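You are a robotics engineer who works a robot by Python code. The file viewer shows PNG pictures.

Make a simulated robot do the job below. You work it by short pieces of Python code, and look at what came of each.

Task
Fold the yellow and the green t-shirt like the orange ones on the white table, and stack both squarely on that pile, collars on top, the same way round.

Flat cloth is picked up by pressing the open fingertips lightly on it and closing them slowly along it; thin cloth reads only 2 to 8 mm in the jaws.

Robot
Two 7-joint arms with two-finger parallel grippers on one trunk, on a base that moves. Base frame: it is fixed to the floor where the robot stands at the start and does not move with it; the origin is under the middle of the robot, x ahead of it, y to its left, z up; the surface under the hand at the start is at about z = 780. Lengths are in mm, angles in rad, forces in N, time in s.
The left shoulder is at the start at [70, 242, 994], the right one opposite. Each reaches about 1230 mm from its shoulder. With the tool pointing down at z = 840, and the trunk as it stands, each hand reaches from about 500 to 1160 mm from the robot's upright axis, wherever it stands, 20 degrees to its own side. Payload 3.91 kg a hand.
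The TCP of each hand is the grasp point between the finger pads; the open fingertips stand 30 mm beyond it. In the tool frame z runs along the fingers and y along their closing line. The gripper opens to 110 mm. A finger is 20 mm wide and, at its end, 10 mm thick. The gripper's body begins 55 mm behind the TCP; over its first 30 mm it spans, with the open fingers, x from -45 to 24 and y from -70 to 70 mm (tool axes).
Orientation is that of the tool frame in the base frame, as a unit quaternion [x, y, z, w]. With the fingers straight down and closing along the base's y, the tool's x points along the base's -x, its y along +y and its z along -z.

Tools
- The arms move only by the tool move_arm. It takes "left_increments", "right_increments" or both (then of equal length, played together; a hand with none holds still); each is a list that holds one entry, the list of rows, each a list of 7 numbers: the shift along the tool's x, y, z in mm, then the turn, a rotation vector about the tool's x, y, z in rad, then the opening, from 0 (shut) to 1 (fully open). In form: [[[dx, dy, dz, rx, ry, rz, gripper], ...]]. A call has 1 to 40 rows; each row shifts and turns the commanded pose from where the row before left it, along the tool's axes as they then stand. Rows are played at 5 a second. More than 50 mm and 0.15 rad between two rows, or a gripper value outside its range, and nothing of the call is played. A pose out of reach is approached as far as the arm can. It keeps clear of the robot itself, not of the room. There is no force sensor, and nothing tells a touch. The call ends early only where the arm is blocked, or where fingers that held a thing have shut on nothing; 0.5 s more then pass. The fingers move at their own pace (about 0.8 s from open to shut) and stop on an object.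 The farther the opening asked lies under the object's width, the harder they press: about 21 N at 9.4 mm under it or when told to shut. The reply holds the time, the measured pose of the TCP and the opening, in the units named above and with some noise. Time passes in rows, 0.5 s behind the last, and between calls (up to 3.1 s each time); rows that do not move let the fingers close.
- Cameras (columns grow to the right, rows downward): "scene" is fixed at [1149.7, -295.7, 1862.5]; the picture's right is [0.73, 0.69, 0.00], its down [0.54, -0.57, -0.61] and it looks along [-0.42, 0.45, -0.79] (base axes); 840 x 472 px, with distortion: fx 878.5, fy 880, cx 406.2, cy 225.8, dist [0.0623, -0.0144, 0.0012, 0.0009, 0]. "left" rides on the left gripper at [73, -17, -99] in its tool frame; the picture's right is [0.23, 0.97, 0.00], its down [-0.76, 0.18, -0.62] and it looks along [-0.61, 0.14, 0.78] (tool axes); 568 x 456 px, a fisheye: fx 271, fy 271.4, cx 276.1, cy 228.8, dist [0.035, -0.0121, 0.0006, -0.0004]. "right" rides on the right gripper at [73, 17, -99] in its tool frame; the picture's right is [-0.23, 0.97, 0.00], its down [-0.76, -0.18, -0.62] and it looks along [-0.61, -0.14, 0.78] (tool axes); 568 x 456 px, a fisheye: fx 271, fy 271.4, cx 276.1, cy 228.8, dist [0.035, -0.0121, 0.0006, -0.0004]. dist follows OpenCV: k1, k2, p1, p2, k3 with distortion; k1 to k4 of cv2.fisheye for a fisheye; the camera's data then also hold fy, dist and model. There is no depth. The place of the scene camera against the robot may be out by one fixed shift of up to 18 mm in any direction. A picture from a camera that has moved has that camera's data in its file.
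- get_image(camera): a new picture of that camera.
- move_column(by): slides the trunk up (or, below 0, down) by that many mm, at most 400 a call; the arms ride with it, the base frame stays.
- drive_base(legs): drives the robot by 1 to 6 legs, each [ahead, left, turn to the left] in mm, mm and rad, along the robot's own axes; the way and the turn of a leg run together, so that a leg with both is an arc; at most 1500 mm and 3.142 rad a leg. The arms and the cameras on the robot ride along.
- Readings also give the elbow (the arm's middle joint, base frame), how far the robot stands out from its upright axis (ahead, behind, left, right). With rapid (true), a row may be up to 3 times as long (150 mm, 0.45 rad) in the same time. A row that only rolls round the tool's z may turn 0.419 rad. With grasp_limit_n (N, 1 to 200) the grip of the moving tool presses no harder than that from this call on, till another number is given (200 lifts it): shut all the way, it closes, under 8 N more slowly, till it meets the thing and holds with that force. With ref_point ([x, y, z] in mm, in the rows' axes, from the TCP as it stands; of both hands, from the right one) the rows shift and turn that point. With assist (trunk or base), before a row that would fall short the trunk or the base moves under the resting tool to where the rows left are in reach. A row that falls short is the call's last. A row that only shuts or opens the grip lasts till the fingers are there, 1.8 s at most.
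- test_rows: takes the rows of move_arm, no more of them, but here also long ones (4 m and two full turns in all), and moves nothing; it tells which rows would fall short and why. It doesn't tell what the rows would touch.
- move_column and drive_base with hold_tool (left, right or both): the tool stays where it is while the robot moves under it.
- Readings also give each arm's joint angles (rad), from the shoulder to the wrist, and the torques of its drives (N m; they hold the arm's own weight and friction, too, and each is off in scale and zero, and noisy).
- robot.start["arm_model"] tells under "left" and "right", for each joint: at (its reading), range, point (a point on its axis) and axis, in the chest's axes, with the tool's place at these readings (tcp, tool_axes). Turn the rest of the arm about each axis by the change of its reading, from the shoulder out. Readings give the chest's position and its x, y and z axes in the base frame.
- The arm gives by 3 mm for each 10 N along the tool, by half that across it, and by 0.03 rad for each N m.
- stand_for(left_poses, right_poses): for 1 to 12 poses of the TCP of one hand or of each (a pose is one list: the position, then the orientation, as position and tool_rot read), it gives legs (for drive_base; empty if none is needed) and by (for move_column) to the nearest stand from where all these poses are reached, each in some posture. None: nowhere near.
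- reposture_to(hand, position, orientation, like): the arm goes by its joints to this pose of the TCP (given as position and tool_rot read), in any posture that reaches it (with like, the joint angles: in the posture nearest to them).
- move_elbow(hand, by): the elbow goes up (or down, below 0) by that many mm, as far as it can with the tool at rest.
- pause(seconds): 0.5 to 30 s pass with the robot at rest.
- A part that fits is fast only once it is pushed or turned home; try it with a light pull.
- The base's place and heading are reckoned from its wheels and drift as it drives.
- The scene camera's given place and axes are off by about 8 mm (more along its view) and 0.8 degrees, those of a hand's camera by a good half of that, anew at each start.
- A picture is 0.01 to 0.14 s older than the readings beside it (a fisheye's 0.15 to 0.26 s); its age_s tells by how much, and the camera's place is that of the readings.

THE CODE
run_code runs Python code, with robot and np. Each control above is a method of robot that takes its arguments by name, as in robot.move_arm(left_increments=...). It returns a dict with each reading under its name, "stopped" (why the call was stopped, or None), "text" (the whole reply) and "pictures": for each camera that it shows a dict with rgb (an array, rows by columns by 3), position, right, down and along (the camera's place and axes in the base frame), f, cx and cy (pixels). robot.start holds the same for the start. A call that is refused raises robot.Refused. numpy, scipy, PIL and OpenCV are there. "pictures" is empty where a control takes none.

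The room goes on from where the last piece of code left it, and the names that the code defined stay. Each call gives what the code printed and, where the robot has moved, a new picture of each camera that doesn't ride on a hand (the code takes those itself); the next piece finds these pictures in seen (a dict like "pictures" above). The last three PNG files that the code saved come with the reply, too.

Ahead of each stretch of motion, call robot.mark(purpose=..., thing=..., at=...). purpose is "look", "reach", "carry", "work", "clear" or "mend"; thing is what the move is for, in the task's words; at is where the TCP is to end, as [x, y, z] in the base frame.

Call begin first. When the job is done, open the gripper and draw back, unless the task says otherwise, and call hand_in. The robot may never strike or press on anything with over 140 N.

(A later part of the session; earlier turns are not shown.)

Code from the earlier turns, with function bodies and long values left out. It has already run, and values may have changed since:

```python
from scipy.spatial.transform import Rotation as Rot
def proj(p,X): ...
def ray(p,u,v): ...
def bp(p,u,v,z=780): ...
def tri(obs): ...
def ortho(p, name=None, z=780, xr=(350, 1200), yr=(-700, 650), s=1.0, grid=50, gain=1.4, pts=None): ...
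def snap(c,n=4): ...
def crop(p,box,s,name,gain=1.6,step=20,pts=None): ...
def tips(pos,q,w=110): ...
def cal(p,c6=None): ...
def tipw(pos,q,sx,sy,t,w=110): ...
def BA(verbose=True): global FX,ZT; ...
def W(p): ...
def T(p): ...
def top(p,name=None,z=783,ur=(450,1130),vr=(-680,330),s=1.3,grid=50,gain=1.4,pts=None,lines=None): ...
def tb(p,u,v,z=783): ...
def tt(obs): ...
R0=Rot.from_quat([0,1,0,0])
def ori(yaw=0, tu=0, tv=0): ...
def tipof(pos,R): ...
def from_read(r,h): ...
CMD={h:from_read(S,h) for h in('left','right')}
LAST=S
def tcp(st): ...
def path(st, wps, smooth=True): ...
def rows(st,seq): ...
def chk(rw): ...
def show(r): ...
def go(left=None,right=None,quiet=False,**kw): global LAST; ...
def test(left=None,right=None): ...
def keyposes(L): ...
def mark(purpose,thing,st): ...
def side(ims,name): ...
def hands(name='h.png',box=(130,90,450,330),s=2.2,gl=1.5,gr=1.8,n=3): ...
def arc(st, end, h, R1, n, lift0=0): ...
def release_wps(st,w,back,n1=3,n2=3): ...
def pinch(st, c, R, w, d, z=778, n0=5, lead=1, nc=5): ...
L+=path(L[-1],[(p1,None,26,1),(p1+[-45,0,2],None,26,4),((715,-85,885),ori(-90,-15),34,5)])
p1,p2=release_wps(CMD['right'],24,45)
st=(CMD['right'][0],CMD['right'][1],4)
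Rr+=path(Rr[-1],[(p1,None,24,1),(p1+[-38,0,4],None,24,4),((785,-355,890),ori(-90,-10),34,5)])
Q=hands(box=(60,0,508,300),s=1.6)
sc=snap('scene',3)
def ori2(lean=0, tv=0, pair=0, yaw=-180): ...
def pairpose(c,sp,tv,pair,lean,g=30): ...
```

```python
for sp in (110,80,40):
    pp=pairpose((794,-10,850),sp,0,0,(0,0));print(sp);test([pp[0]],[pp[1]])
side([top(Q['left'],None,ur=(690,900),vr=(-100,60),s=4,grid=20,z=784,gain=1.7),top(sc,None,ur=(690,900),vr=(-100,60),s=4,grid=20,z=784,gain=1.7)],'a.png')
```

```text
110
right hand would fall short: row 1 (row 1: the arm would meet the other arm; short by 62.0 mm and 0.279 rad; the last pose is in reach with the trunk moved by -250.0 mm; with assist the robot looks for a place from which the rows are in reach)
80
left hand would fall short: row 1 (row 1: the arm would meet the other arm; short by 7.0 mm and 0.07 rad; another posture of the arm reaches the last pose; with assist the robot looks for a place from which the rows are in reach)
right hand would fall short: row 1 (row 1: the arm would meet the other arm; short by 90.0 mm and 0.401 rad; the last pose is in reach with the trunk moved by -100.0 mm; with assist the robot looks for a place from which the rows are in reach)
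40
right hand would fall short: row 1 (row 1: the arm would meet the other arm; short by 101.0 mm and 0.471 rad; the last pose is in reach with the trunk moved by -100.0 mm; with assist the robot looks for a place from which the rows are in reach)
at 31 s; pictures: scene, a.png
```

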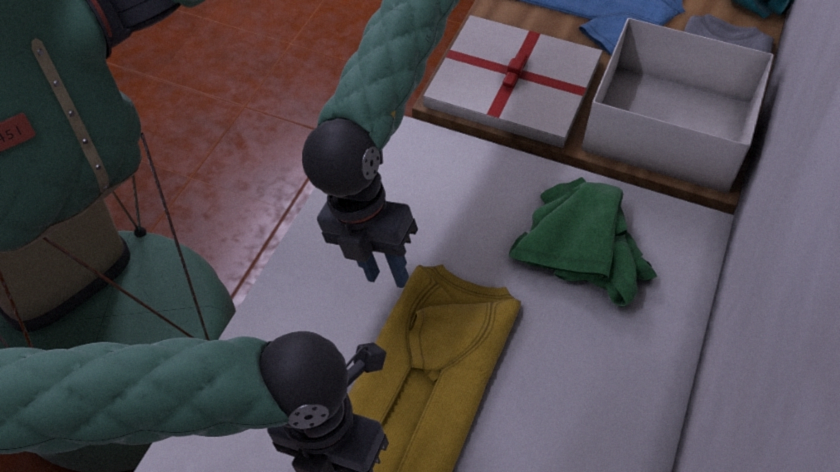

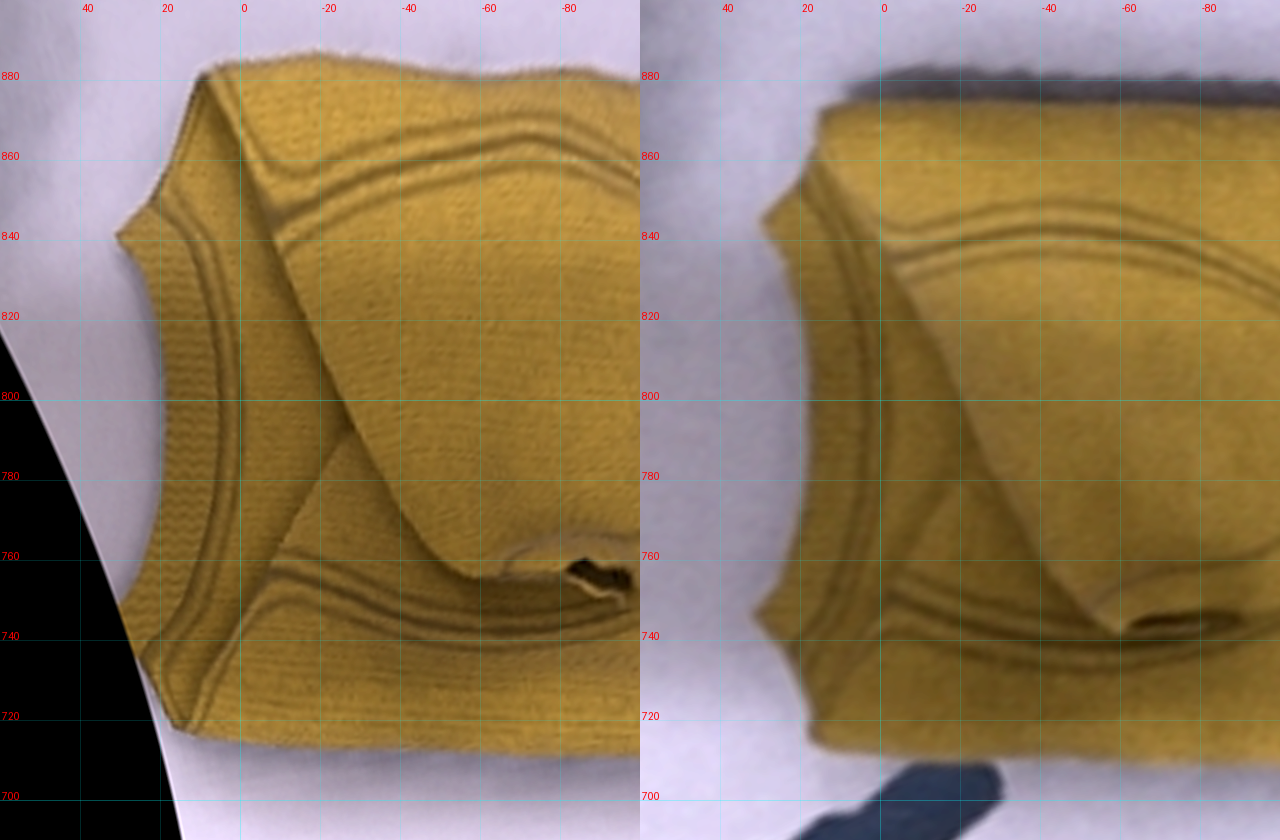

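```python
LEAN=7
RL=ori2(LEAN,4);RR=ori2(-LEAN,4)
L=path(CMD['left'],[((850,-20,865),ori2(LEAN,4,0,-168),30,10),((861,-13,835),RL,30,2)])
Rr=path(CMD['right'],[((722,-70,870),ori2(-LEAN,4,0,-168),30,10),((728,-13,835),RR,30,2)])
L+=pinch(L[-1],(861,-13),RL,30,(0,-1),z=780.5,n0=2)
Rr+=pinch(Rr[-1],(728,-13),RR,30,(0,-1),z=780.5,n0=2)
print(chk(rows(CMD['left'],L)),chk(rows(CMD['right'],Rr)),len(L))
r=test(L,Rr)
if 'every row' in r['text']:
    mark('reach','yellow t-shirt',L[-1])
    go(L,Rr)
    Q=hands(box=(60,0,508,300),s=1.6)
    sc=snap('scene',3);crop(sc,(300,180,600,472),3,'a.png',step=0)
```

```text
(np.float64(22.5), np.float64(0.14)) (np.float64(35.9), np.float64(0.135)) 25
every row is in reach
left tip [860.6 -25.8 785. ] err [-0.4  0.2  4.5] ang 0.003 grip 7.0 
   q [1.82, 0.826, -1.892, 1.655, 1.857, -1.41, -2.026] tq [41.96, -7.31, 16.9, -2.38, -0.16, 0.2, 0.06] elb [ 638.  422. 1080.]
right tip [727.1 -24.9 784.6] err [-0.9  1.1  4.1] ang 0.003 grip 7.7 
   q [2.196, -0.087, -2.227, 1.686, -1.058, 0.916, 1.073] tq [38.98, 11.28, 7.16, -7.67, -0.27, 0.75, -0.17] elb [ 429. -334. 1290.]
t 40.8 stopped None
at 41 s; pictures: scene, h.png, a.png
```

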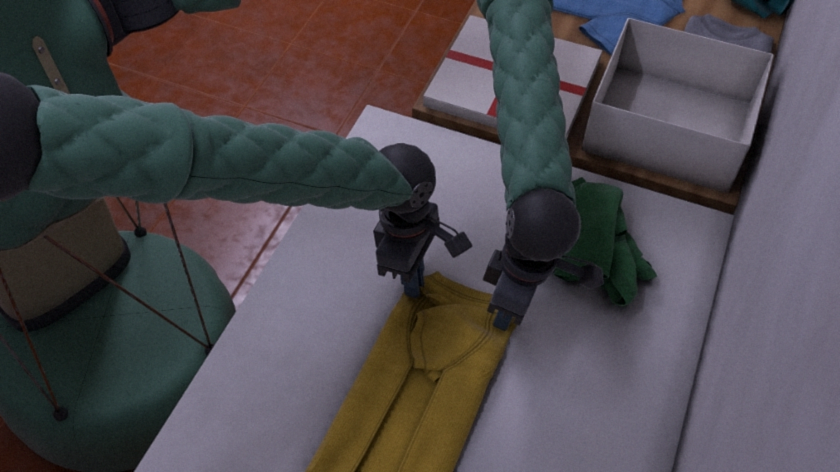

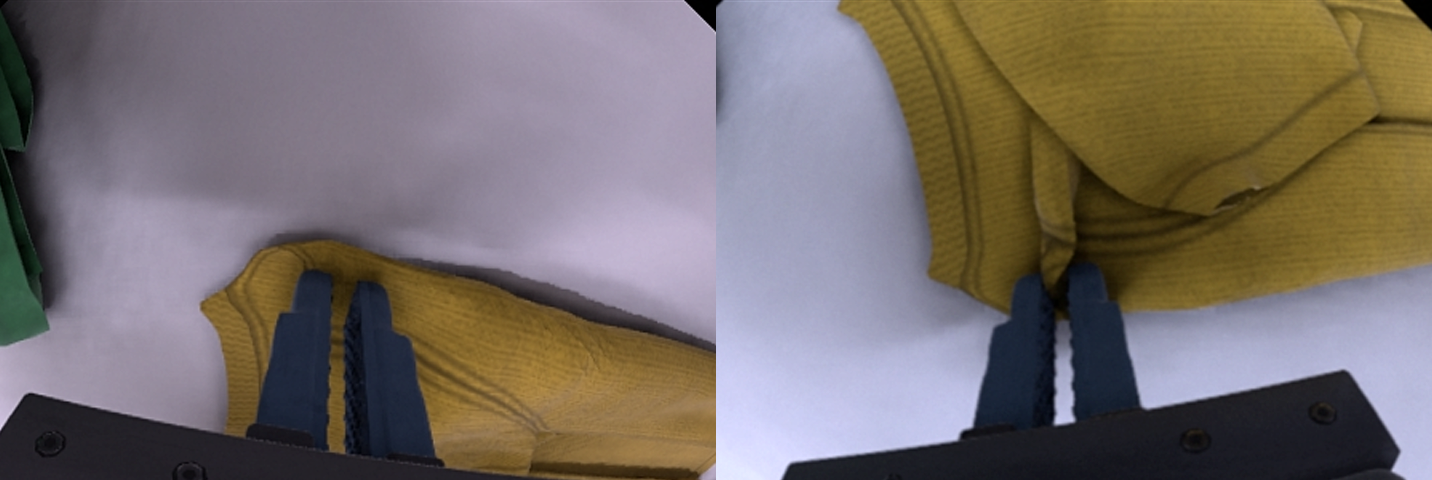

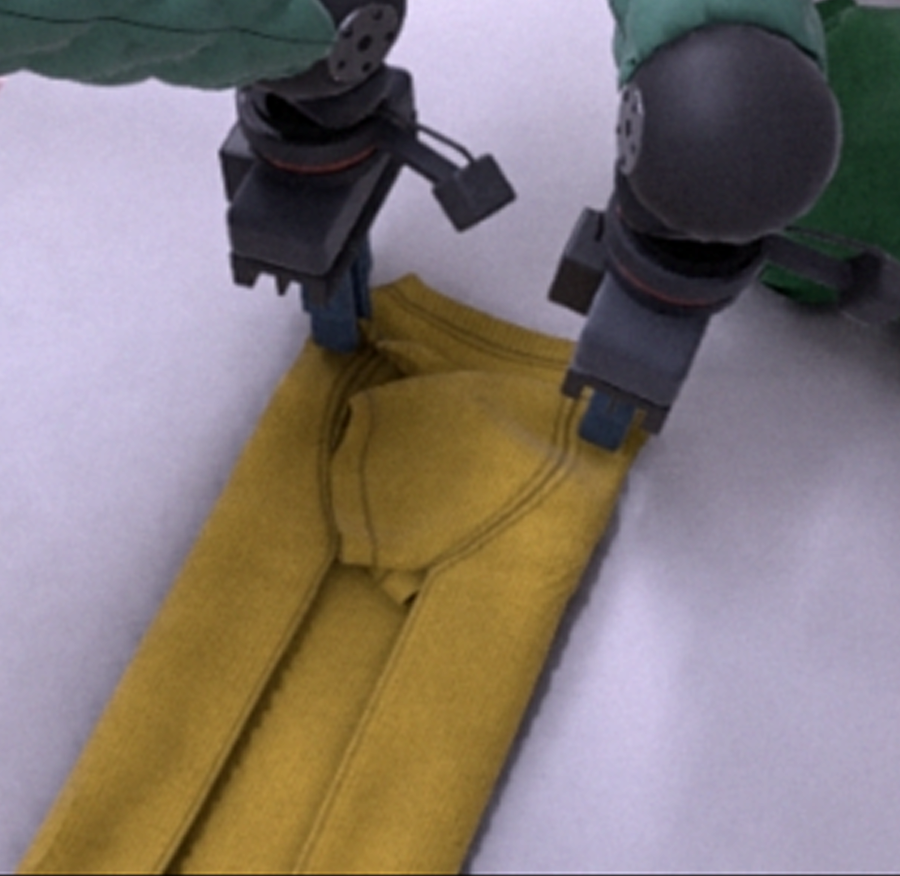

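```python
L=arc(CMD['left'],(855,-319,810),92,ori2(LEAN,-33),18)
Rr=arc(CMD['right'],(722,-320,810),92,ori2(-LEAN,-33),18)
r=test(L,Rr)
if 'every row' in r['text']:
    mark('work','yellow t-shirt',L[-1])
    go(L,Rr)
    Q=hands(box=(60,0,508,300),s=1.6)
    sc=snap('scene',3);crop(sc,(220,220,600,472),3,'a.png',step=0)
    top(sc,'b.png',ur=(640,940),vr=(-380,-100),s=3,grid=20,z=795)
```

```text
every row is in reach
left tip [ 853.4 -319.5  811.2] err [-1.6 -0.5  1.2] ang 0.003 grip 0.0 
   q [1.785, 0.033, -2.014, 0.937, 1.894, -1.93, -1.948] tq [59.95, 1.73, 14.06, -7.34, -0.37, -0.91, 0.06] elb [ 644.    5. 1094.]
right tip [ 721.8 -320.7  810. ] err [-0.2 -0.7 -0. ] ang 0.003 grip 2.9 
   q [1.943, 0.661, -2.063, 1.747, -0.833, 0.873, 0.417] tq [46.66, -5.0, 15.26, -4.42, -0.09, -0.15, 0.03] elb [ 274. -685. 1140.]
t 45.6 stopped None
at 46 s; pictures: scene, h.png, a.png, b.png
```

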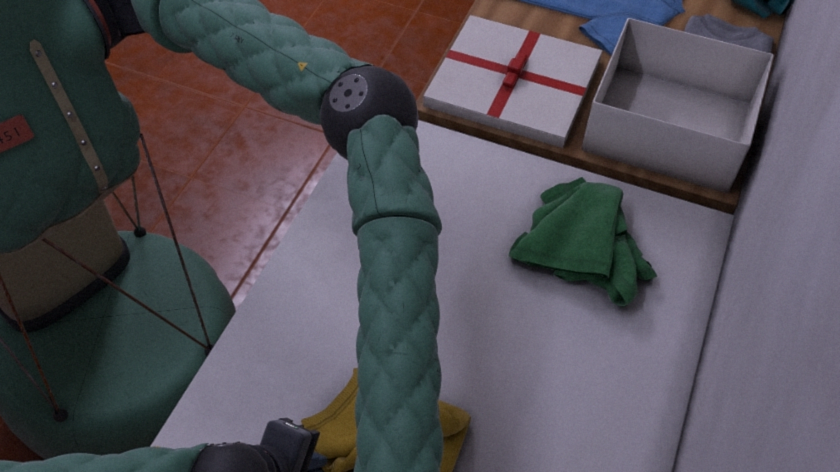

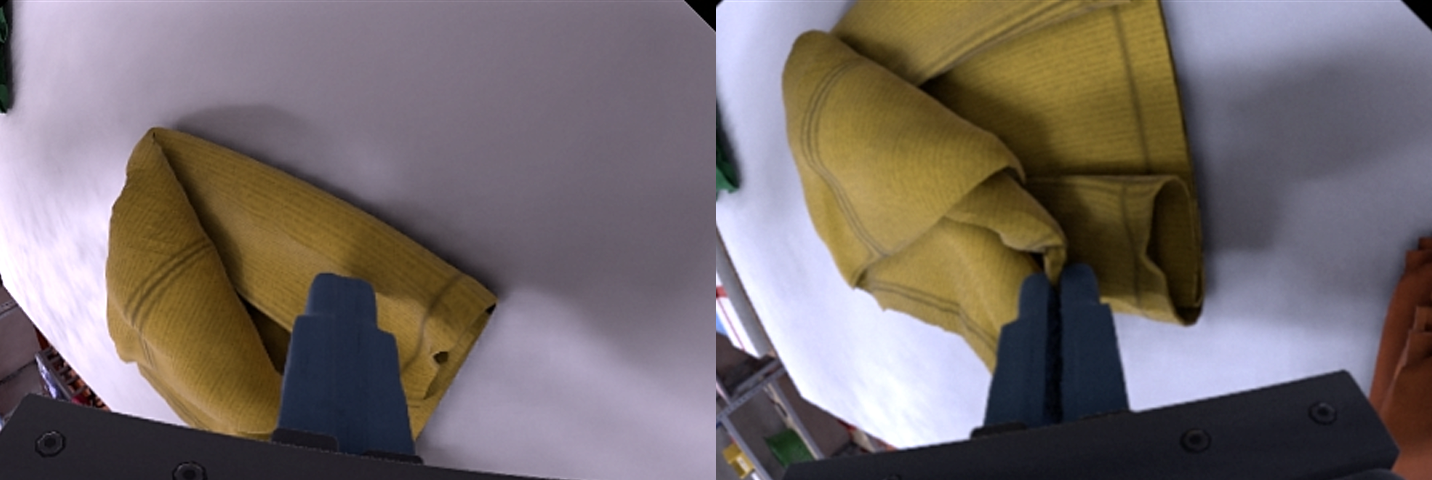

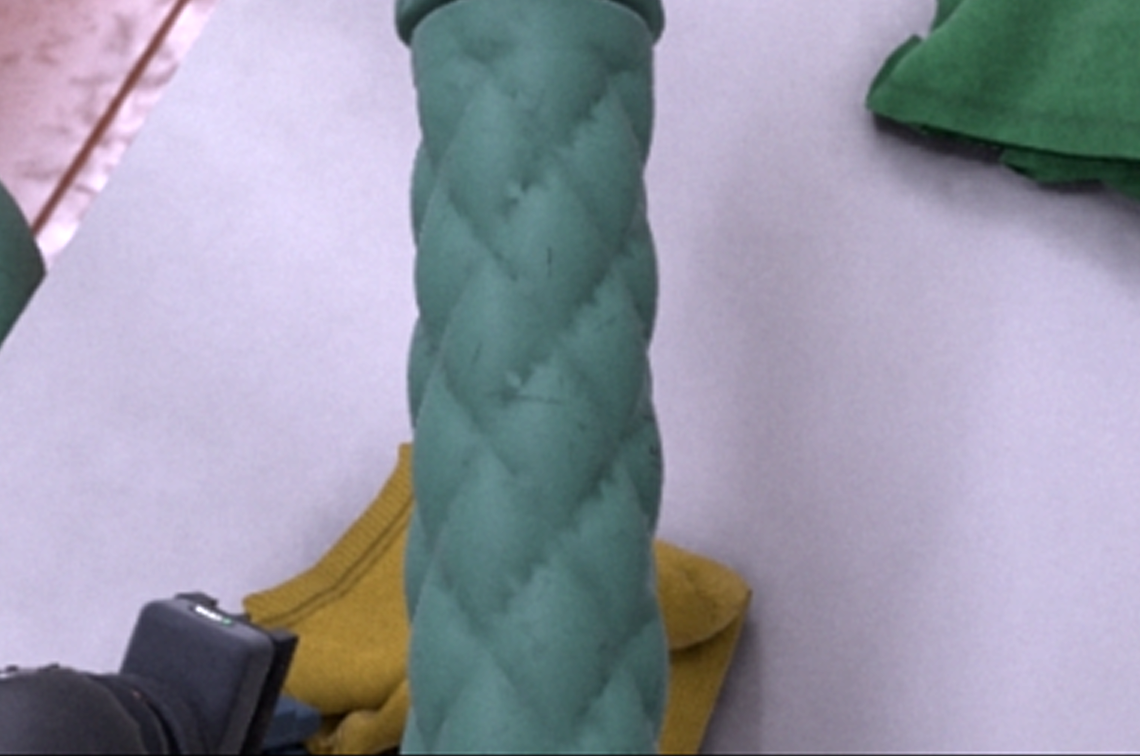

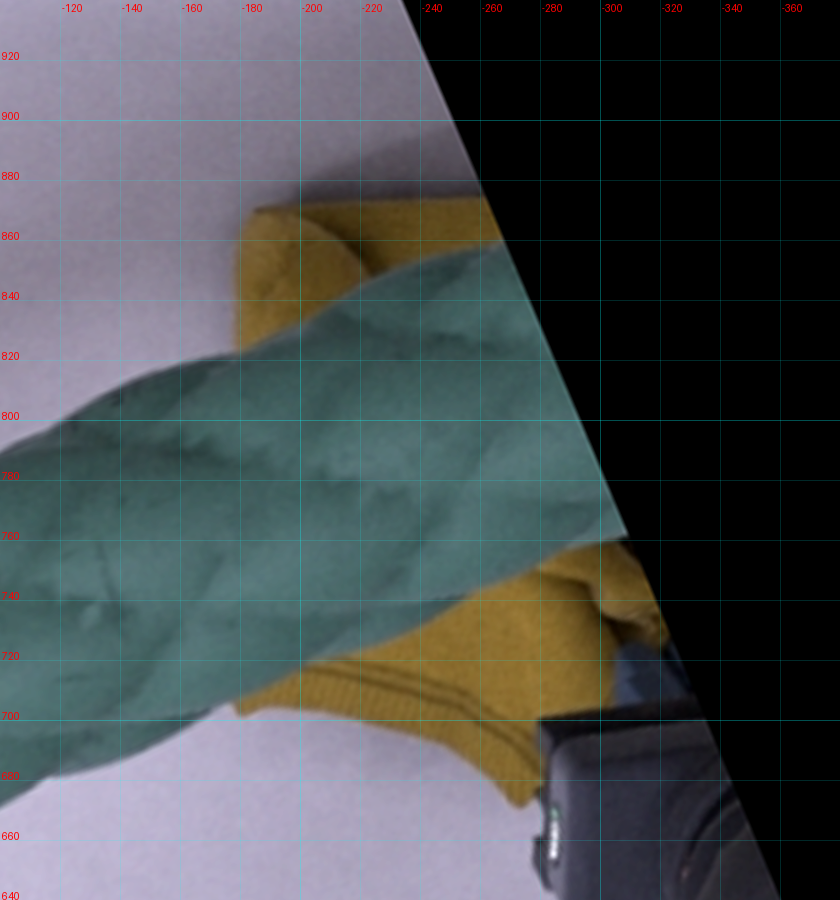

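```python
crop(Q['left'],(90,50,400,330),4,'a.png',step=0,gain=1.7)
crop(Q['right'],(70,0,400,280),4,'b.png',step=0,gain=1.7)
print(LAST['text'])
```

```text
t: 45.6
left_position: [920.3, -20.7, 836.2]
left_tool_rot: [0.939, 0.185, -0.108, -0.269]
left_grip_width: 0.0
left_joint angles: [1.785, 0.033, -2.014, 0.937, 1.894, -1.93, -1.948]
left_joint torques: [59.95, 1.73, 14.06, -7.34, -0.37, -0.91, 0.06]
left_elbow: [603.0, 226.0, 1094.0]
right_position: [790.2, -69.5, 835.0]
right_tool_rot: [0.946, 0.15, 0.008, -0.288]
right_grip_width: 2.9
right_joint angles: [1.943, 0.661, -2.063, 1.747, -0.833, 0.873, 0.417]
right_joint torques: [46.66, -5.0, 15.26, -4.42, -0.09, -0.15, 0.03]
right_elbow: [493.0, -549.0, 1140.0]
left joints allow a turn about the tool's z of: [1.047, -5.061]
right joints allow a turn about the tool's z of: [2.967, -3.665]
trunk travel left (down, up): [-439.0, 501.0]
robot x, y, heading: [0.3, 2.5, 0.001]
stands out: [1040.0, 270.0, 320.0, 650.0]
chest position: [11.7, -2.3, 993.5]
chest axes: [[0.9999, -0.0001, -0.0118], [0.0002, 1.0, 0.0023], [0.0118, -0.0023, 0.9999]]
at 46 s; pictures: a.png, b.png
```

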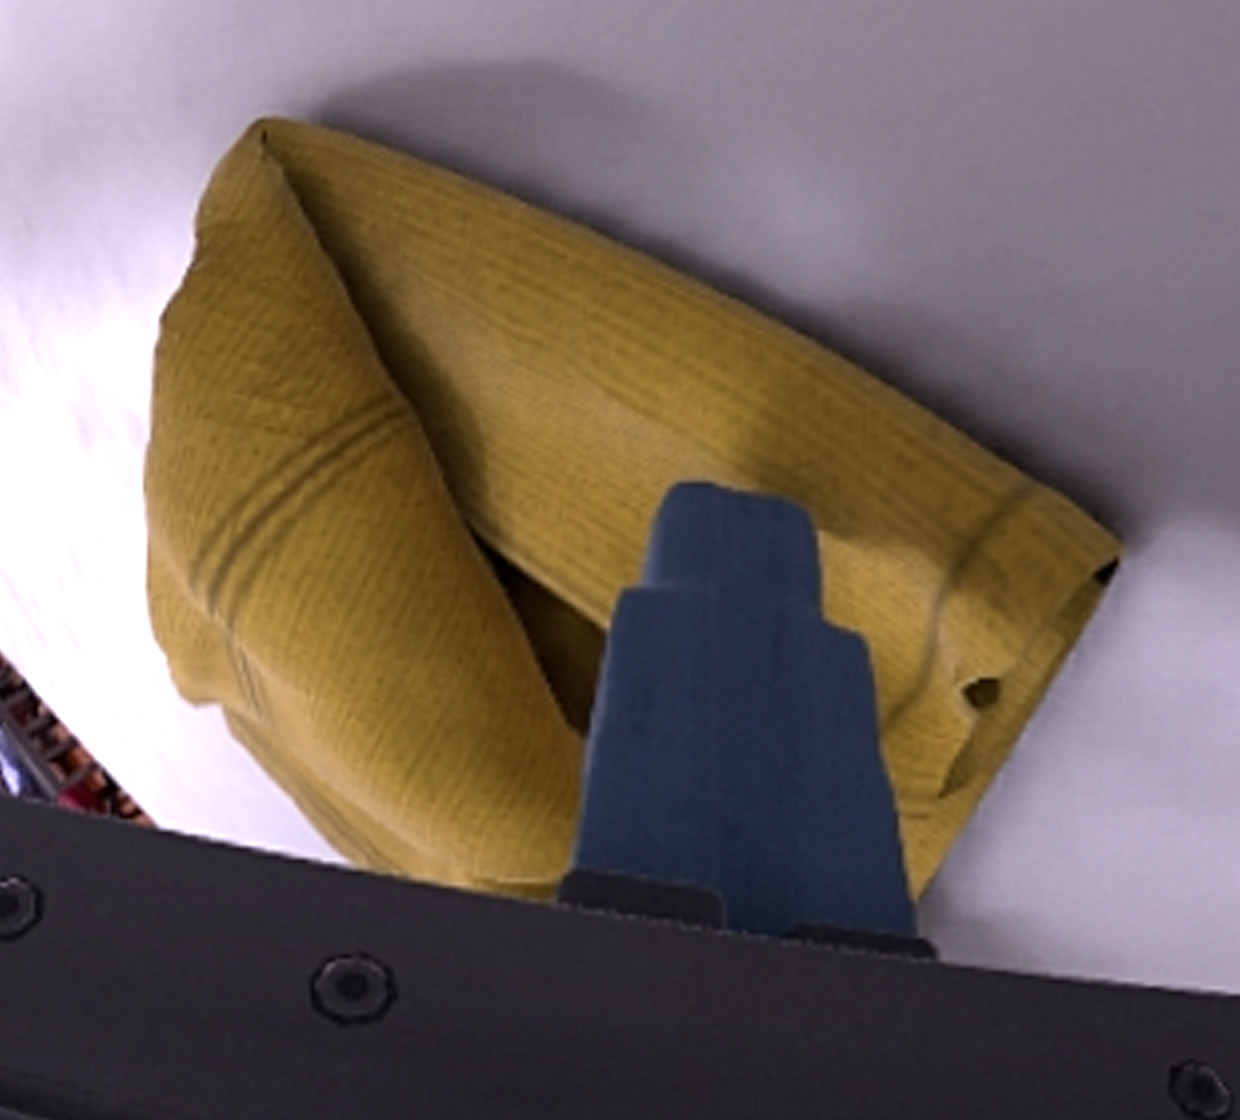

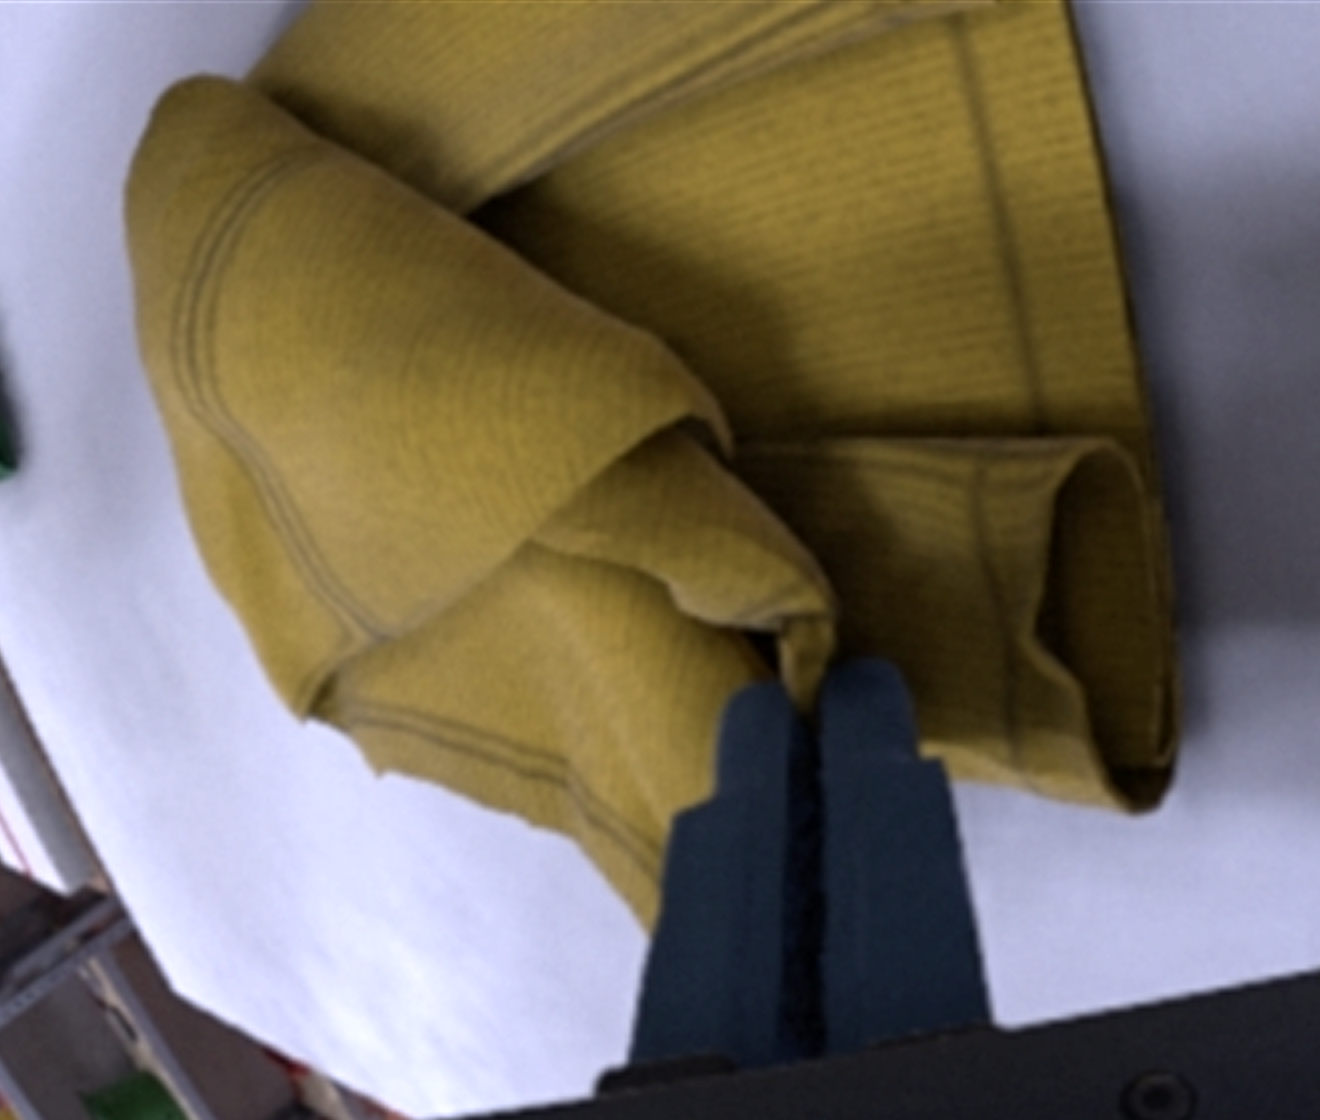

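```python
L=path(CMD['left'],[((850,-290,860),ori2(LEAN,-22,0,-165),20,3),((790,-190,890),ori2(0,-5,0,-125),50,6),((745,-170,880),ori(-90),50,5)])
r=test(L)
if 'every row' in r['text']:
    robot.mark(purpose='mend',thing='yellow t-shirt',at=[float(x) for x in W((745,-180,820))])
    go(L)
    Q={c:snap(c,3) for c in['left','right','scene']}
    crop(Q['left'],(120,30,480,330),3.5,'a.png',step=20,gain=1.7)
    crop(Q['scene'],(260,320,500,472),5,'b.png',step=20)
    crop(Q['right'],(70,0,400,280),4,'c.png',step=20,gain=1.7)
```

```text
every row is in reach
left tip [ 743.  -170.3  881.1] err [-2.  -0.3  1.1] ang 0.004 grip 49.9 
   q [2.084, 0.585, -2.021, 1.813, 1.948, -1.332, -0.131] tq [45.69, -5.68, 18.02, -6.14, -0.14, -0.42, 0.02] elb [ 634.  314. 1210.]
right tip [ 722.  -320.2  810.5] err [-0.  -0.2  0.5] ang 0.003 grip 2.9 
   q [1.941, 0.663, -2.061, 1.744, -0.831, 0.876, 0.414] tq [47.15, -4.87, 15.78, -3.49, 0.12, -0.14, 0.01] elb [ 274. -685. 1139.]
t 49.2 stopped None
at 49 s; pictures: scene, a.png, b.png, c.png
```

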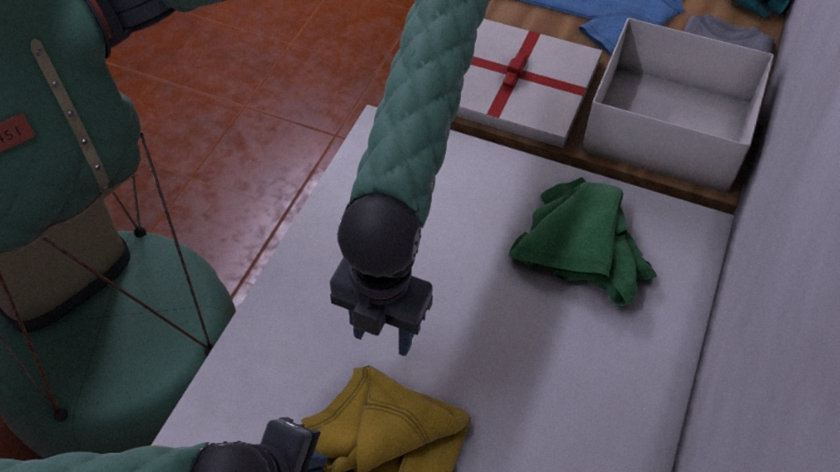

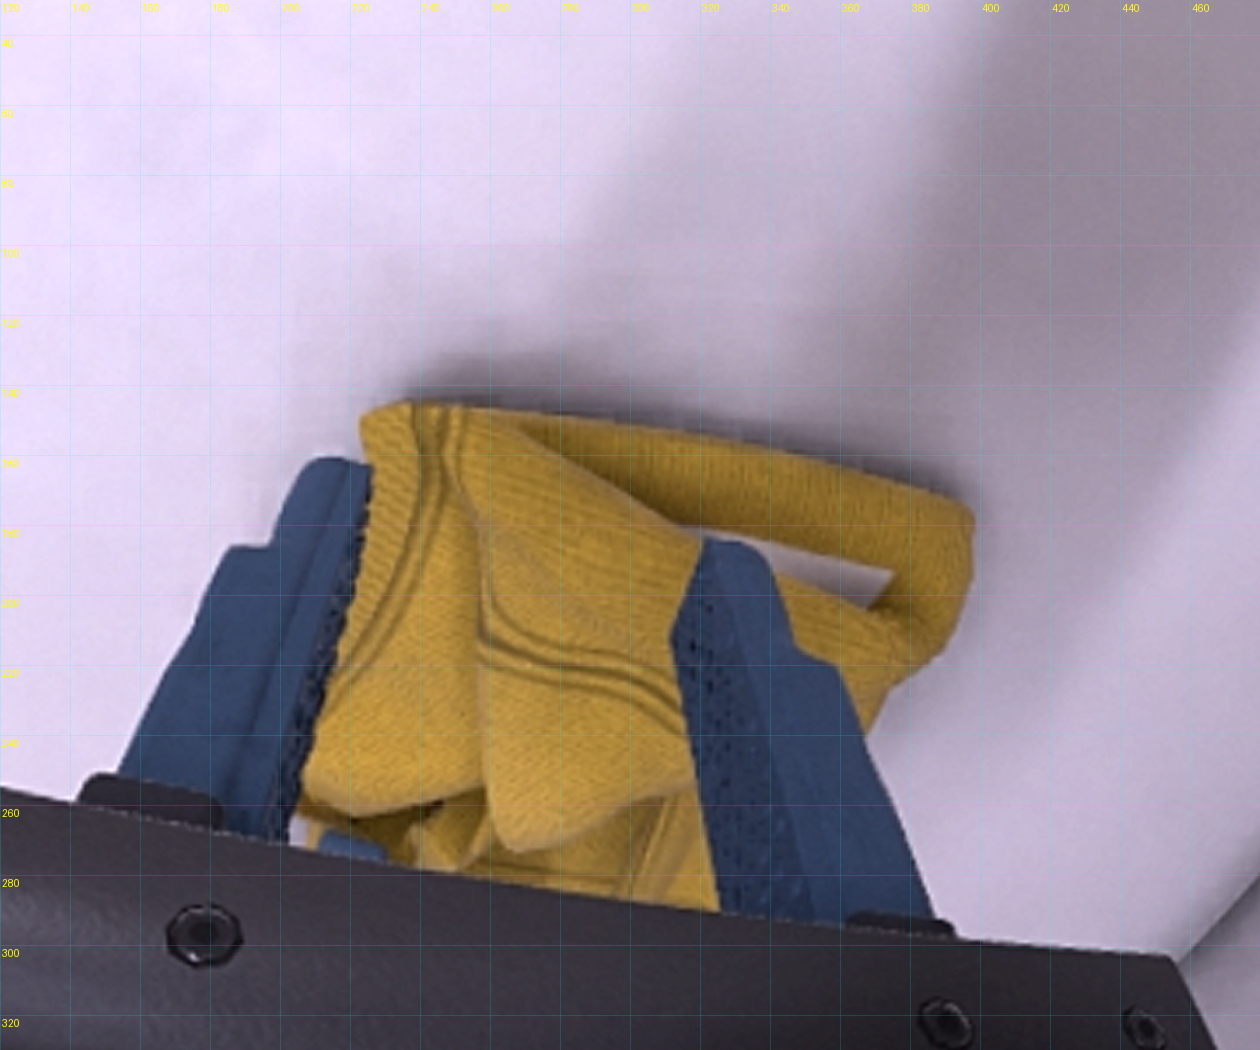

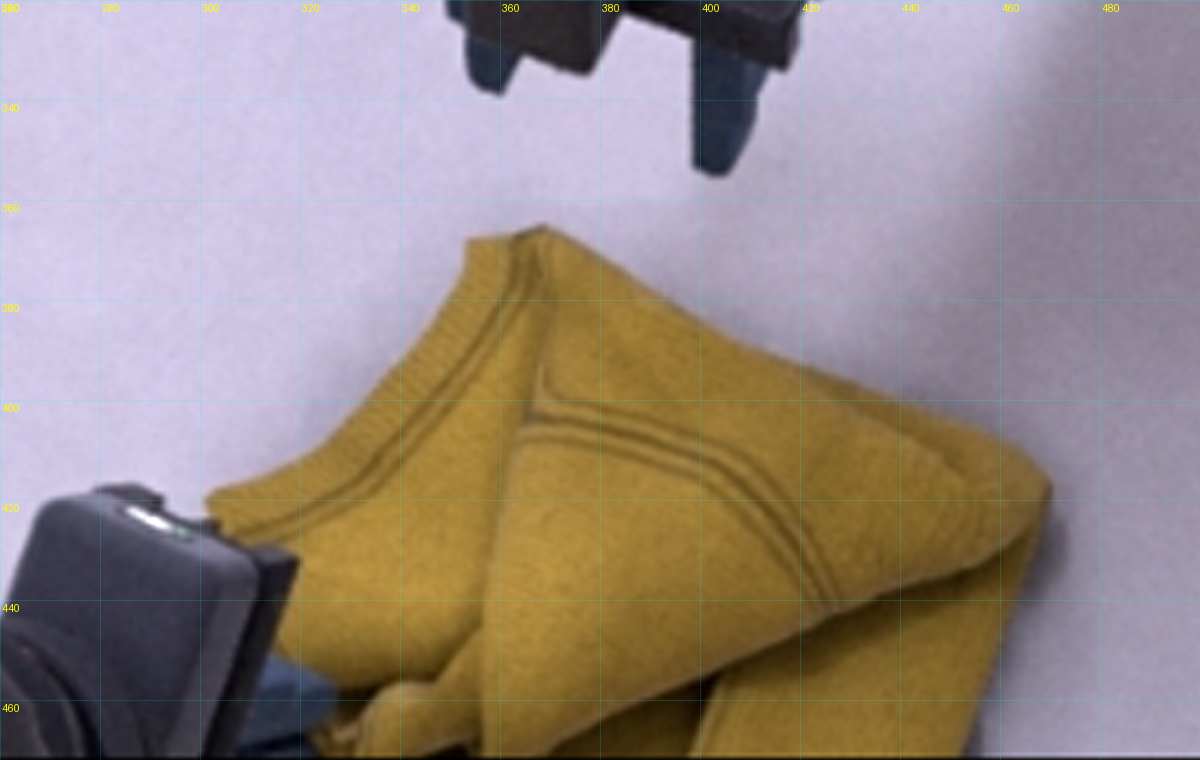

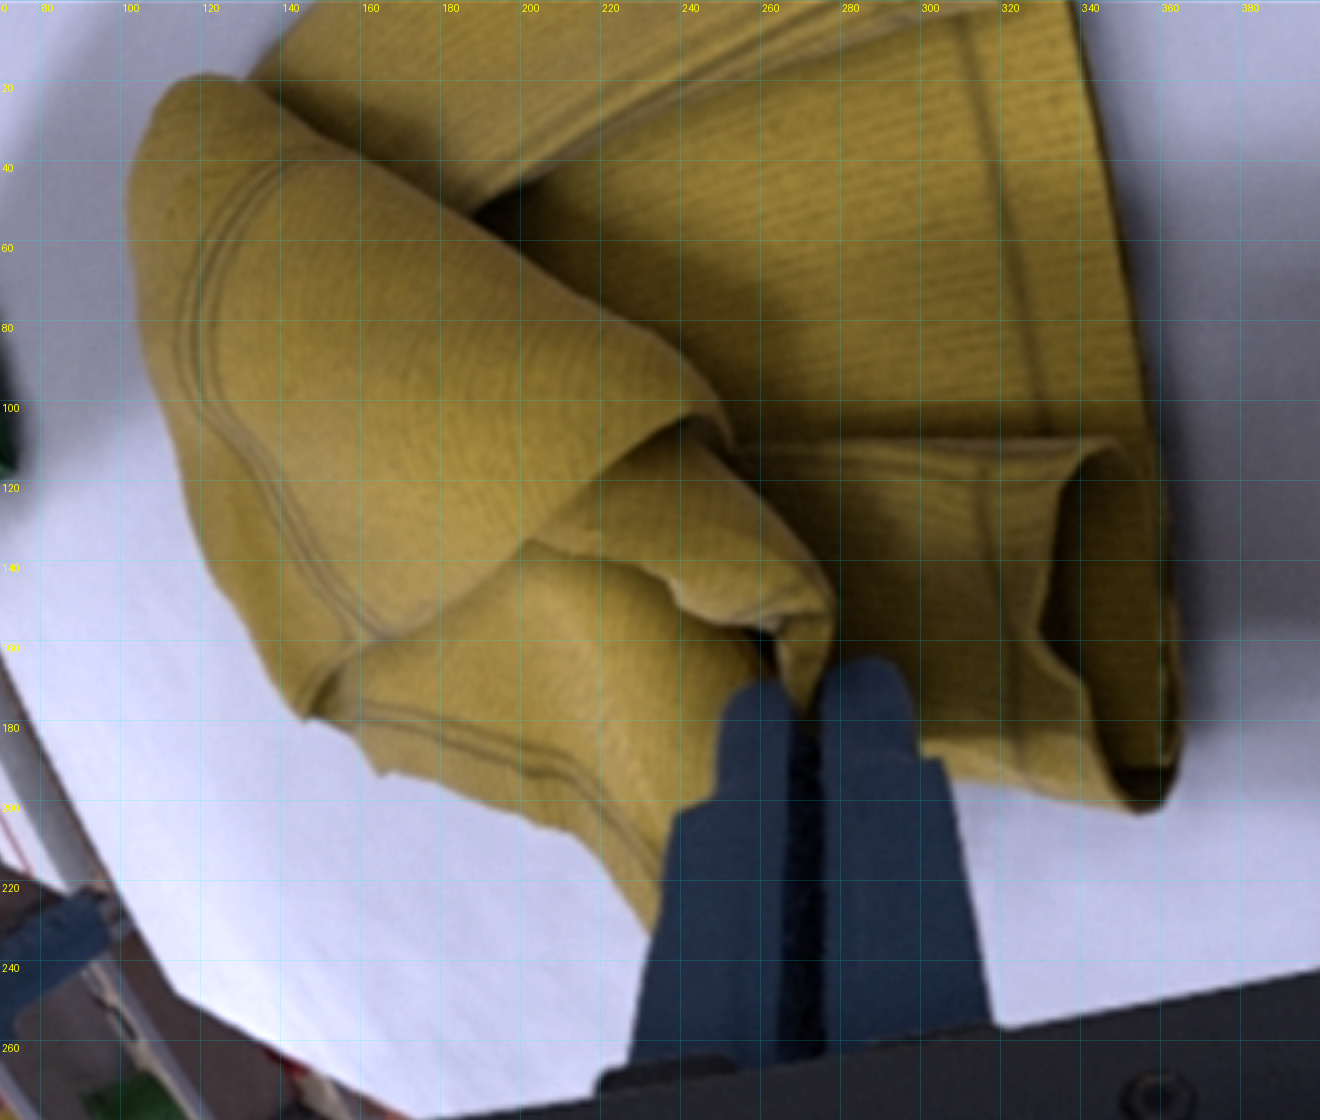

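```python
s2,l2,r2=Q['scene'],Q['left'],Q['right']
print('corner',tt([(s2,369,365.5),(l2,237,144.5),(r2,146,180)]))
print('collar tip',tt([(s2,353.5,367.8),(l2,223,148),(r2,165,194)]))
print('shoulder',tt([(s2,364.8,403),(l2,257.5,214),(r2,165,160)]))
print('A',tt([(s2,470.5,417.5),(l2,398.5,178)]))
side([top(s2,None,ur=(640,900),vr=(-340,-130),s=3.3,grid=20,z=805),top(l2,None,ur=(640,900),vr=(-340,-130),s=3.3,grid=20,z=805)],'a.png')
```

```text
corner (array([ 722. , -176.1,  814.3]), array([2.5, 5. , 3.2]))
collar tip (array([ 705.7, -184.6,  806.9]), array([1. , 0.5, 0.5]))
shoulder (array([ 743.6, -231.2,  819.9]), array([0.7, 0.5, 0.3]))
A (array([ 870. , -181.1,  785.8]), array([0.4, 0.4]))
at 49 s; pictures: a.png
```

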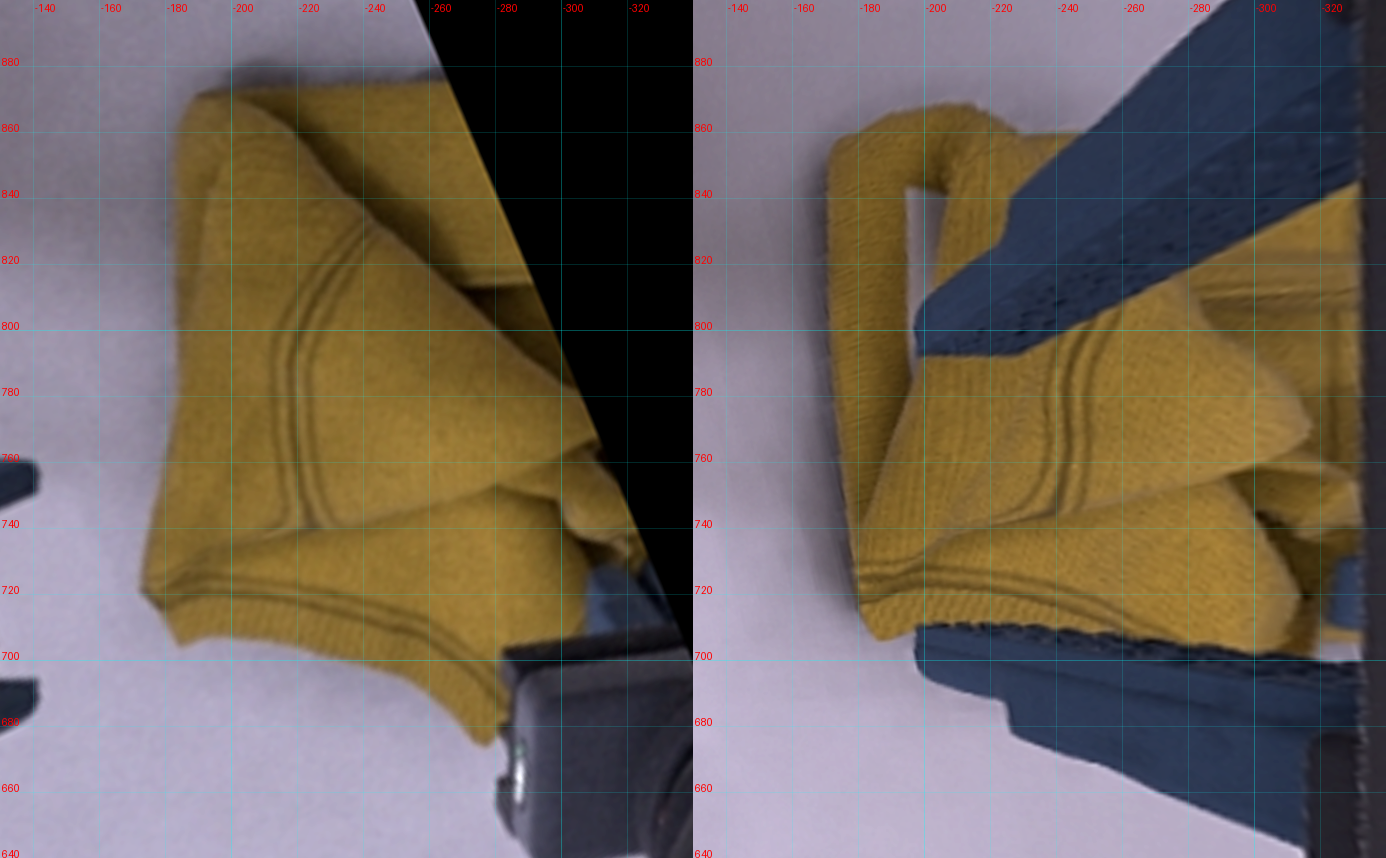

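```python
L=pinch(CMD['left'],(733,-197),ori(-90),60,(1,0),z=799,n0=3,nc=6)
r=test(L)
if 'every row' in r['text']:
    go(L)
    Q={c:snap(c,3) for c in['left','right','scene']}
    crop(Q['left'],(120,30,480,330),3,'a.png',step=0,gain=1.7)
    crop(Q['right'],(70,0,400,280),3,'c.png',step=0,gain=1.7)
```

```text
every row is in reach
left tip [ 759.1 -197.3  800.8] err [-1.9 -0.3  1.8] ang 0.002 grip 8.2 
   q [1.988, 0.524, -2.059, 1.759, 1.88, -1.25, -0.122] tq [47.82, -2.36, 17.26, -5.01, -0.42, -0.47, 0.08] elb [ 655.  277. 1174.]
right tip [ 721.9 -320.2  810.5] err [-0.1 -0.2  0.5] ang 0.001 grip 2.9 
   q [1.939, 0.663, -2.061, 1.744, -0.831, 0.874, 0.414] tq [46.68, -3.95, 15.52, -3.9, -0.04, 0.16, -0.14] elb [ 274. -686. 1139.]
t 52.6 stopped None
at 53 s; pictures: scene, a.png, c.png
```

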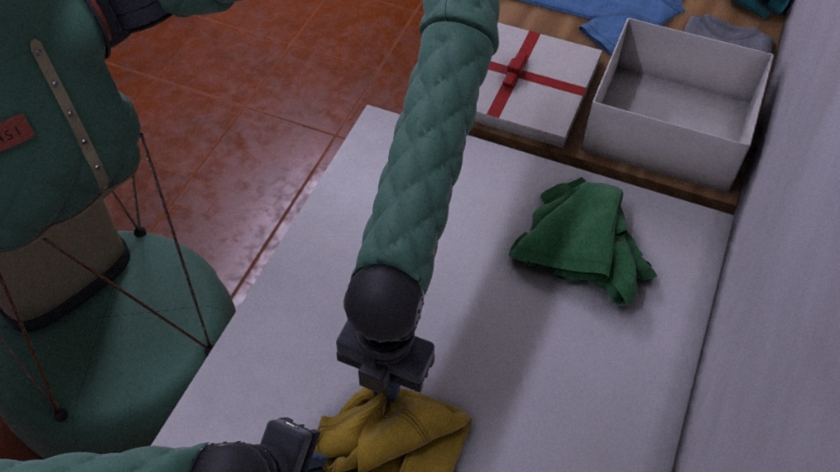

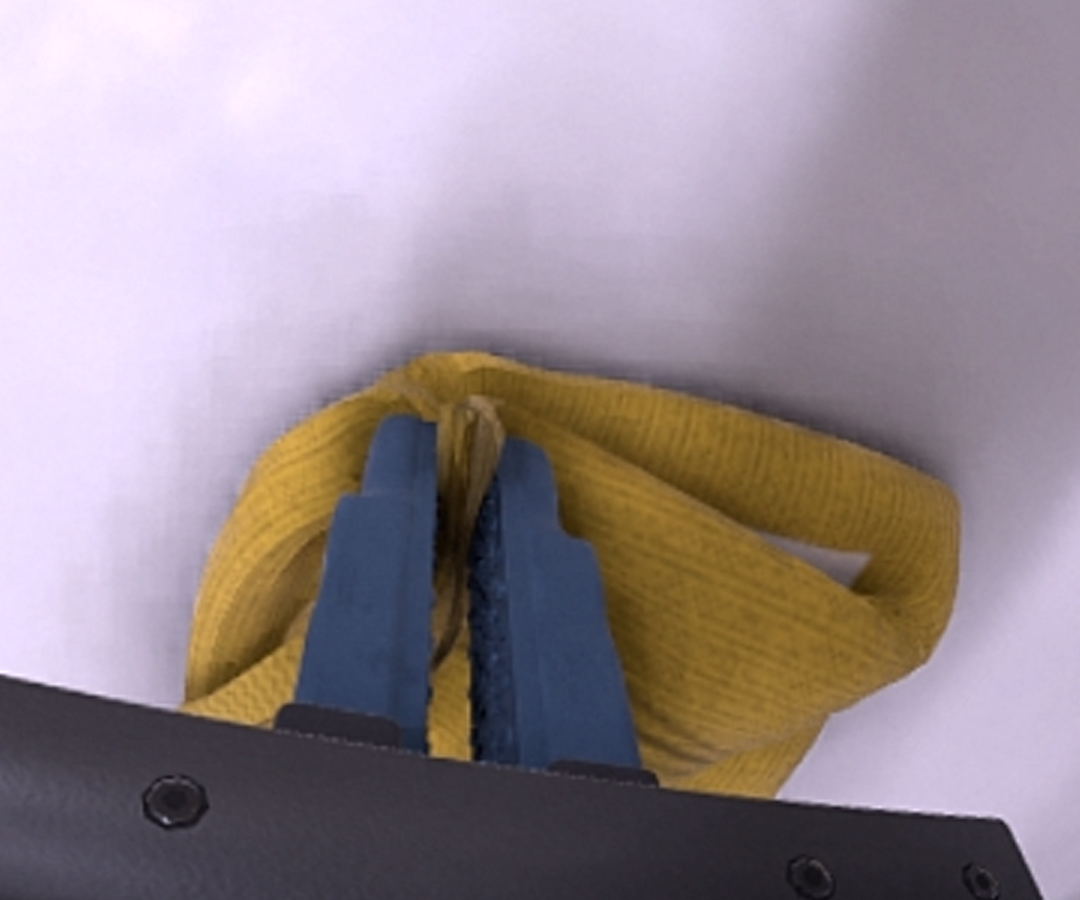

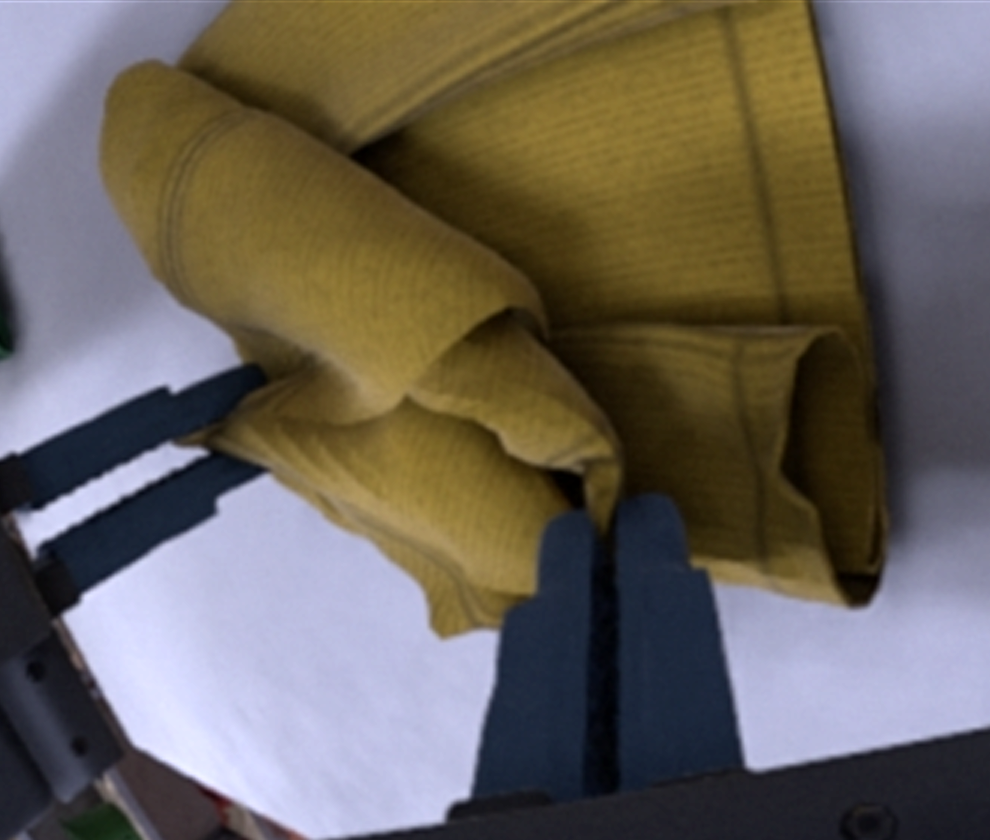

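```python
L=path(CMD['left'],[((775,-185,835),ori2(3,3,0,-105),0,4),((846,-160,882),ori2(LEAN,0,0,-172),0,10)])
Rr=path(CMD['right'],[((718,-300,842),ori2(-LEAN,-28),0,4),((723,-190,905),ori2(-LEAN-2,-8),0,10)])
r=test(L,Rr)
if 'every row' in r['text']:
    go(L,Rr)
    Q={c:snap(c,3) for c in['left','right','scene']}
    crop(Q['left'],(60,30,508,330),2.6,'a.png',step=0,gain=1.7)
    crop(Q['scene'],(260,260,560,472),4,'b.png',step=0)
    crop(Q['right'],(60,0,508,300),2.6,'c.png',step=0,gain=1.7)
```

```text
every row is in reach
left tip [ 844.5 -158.7  883.4] err [-1.5  1.3  1.4] ang 0.003 grip 7.5 
   q [1.901, 0.586, -1.843, 1.518, 1.955, -1.541, -1.772] tq [52.43, -3.76, 19.09, -5.32, -0.57, -0.25, 0.05] elb [ 662.  303. 1136.]
right tip [ 723.2 -189.3  905.8] err [0.2 0.7 0.8] ang 0.005 grip 2.9 
   q [2.25, 0.325, -2.159, 1.794, -1.004, 0.949, 0.826] tq [43.09, 1.5, 12.37, -8.53, -0.06, 0.05, -0.16] elb [ 328. -531. 1305.]
t 55.9 stopped None
at 56 s; pictures: scene, a.png, b.png, c.png
```

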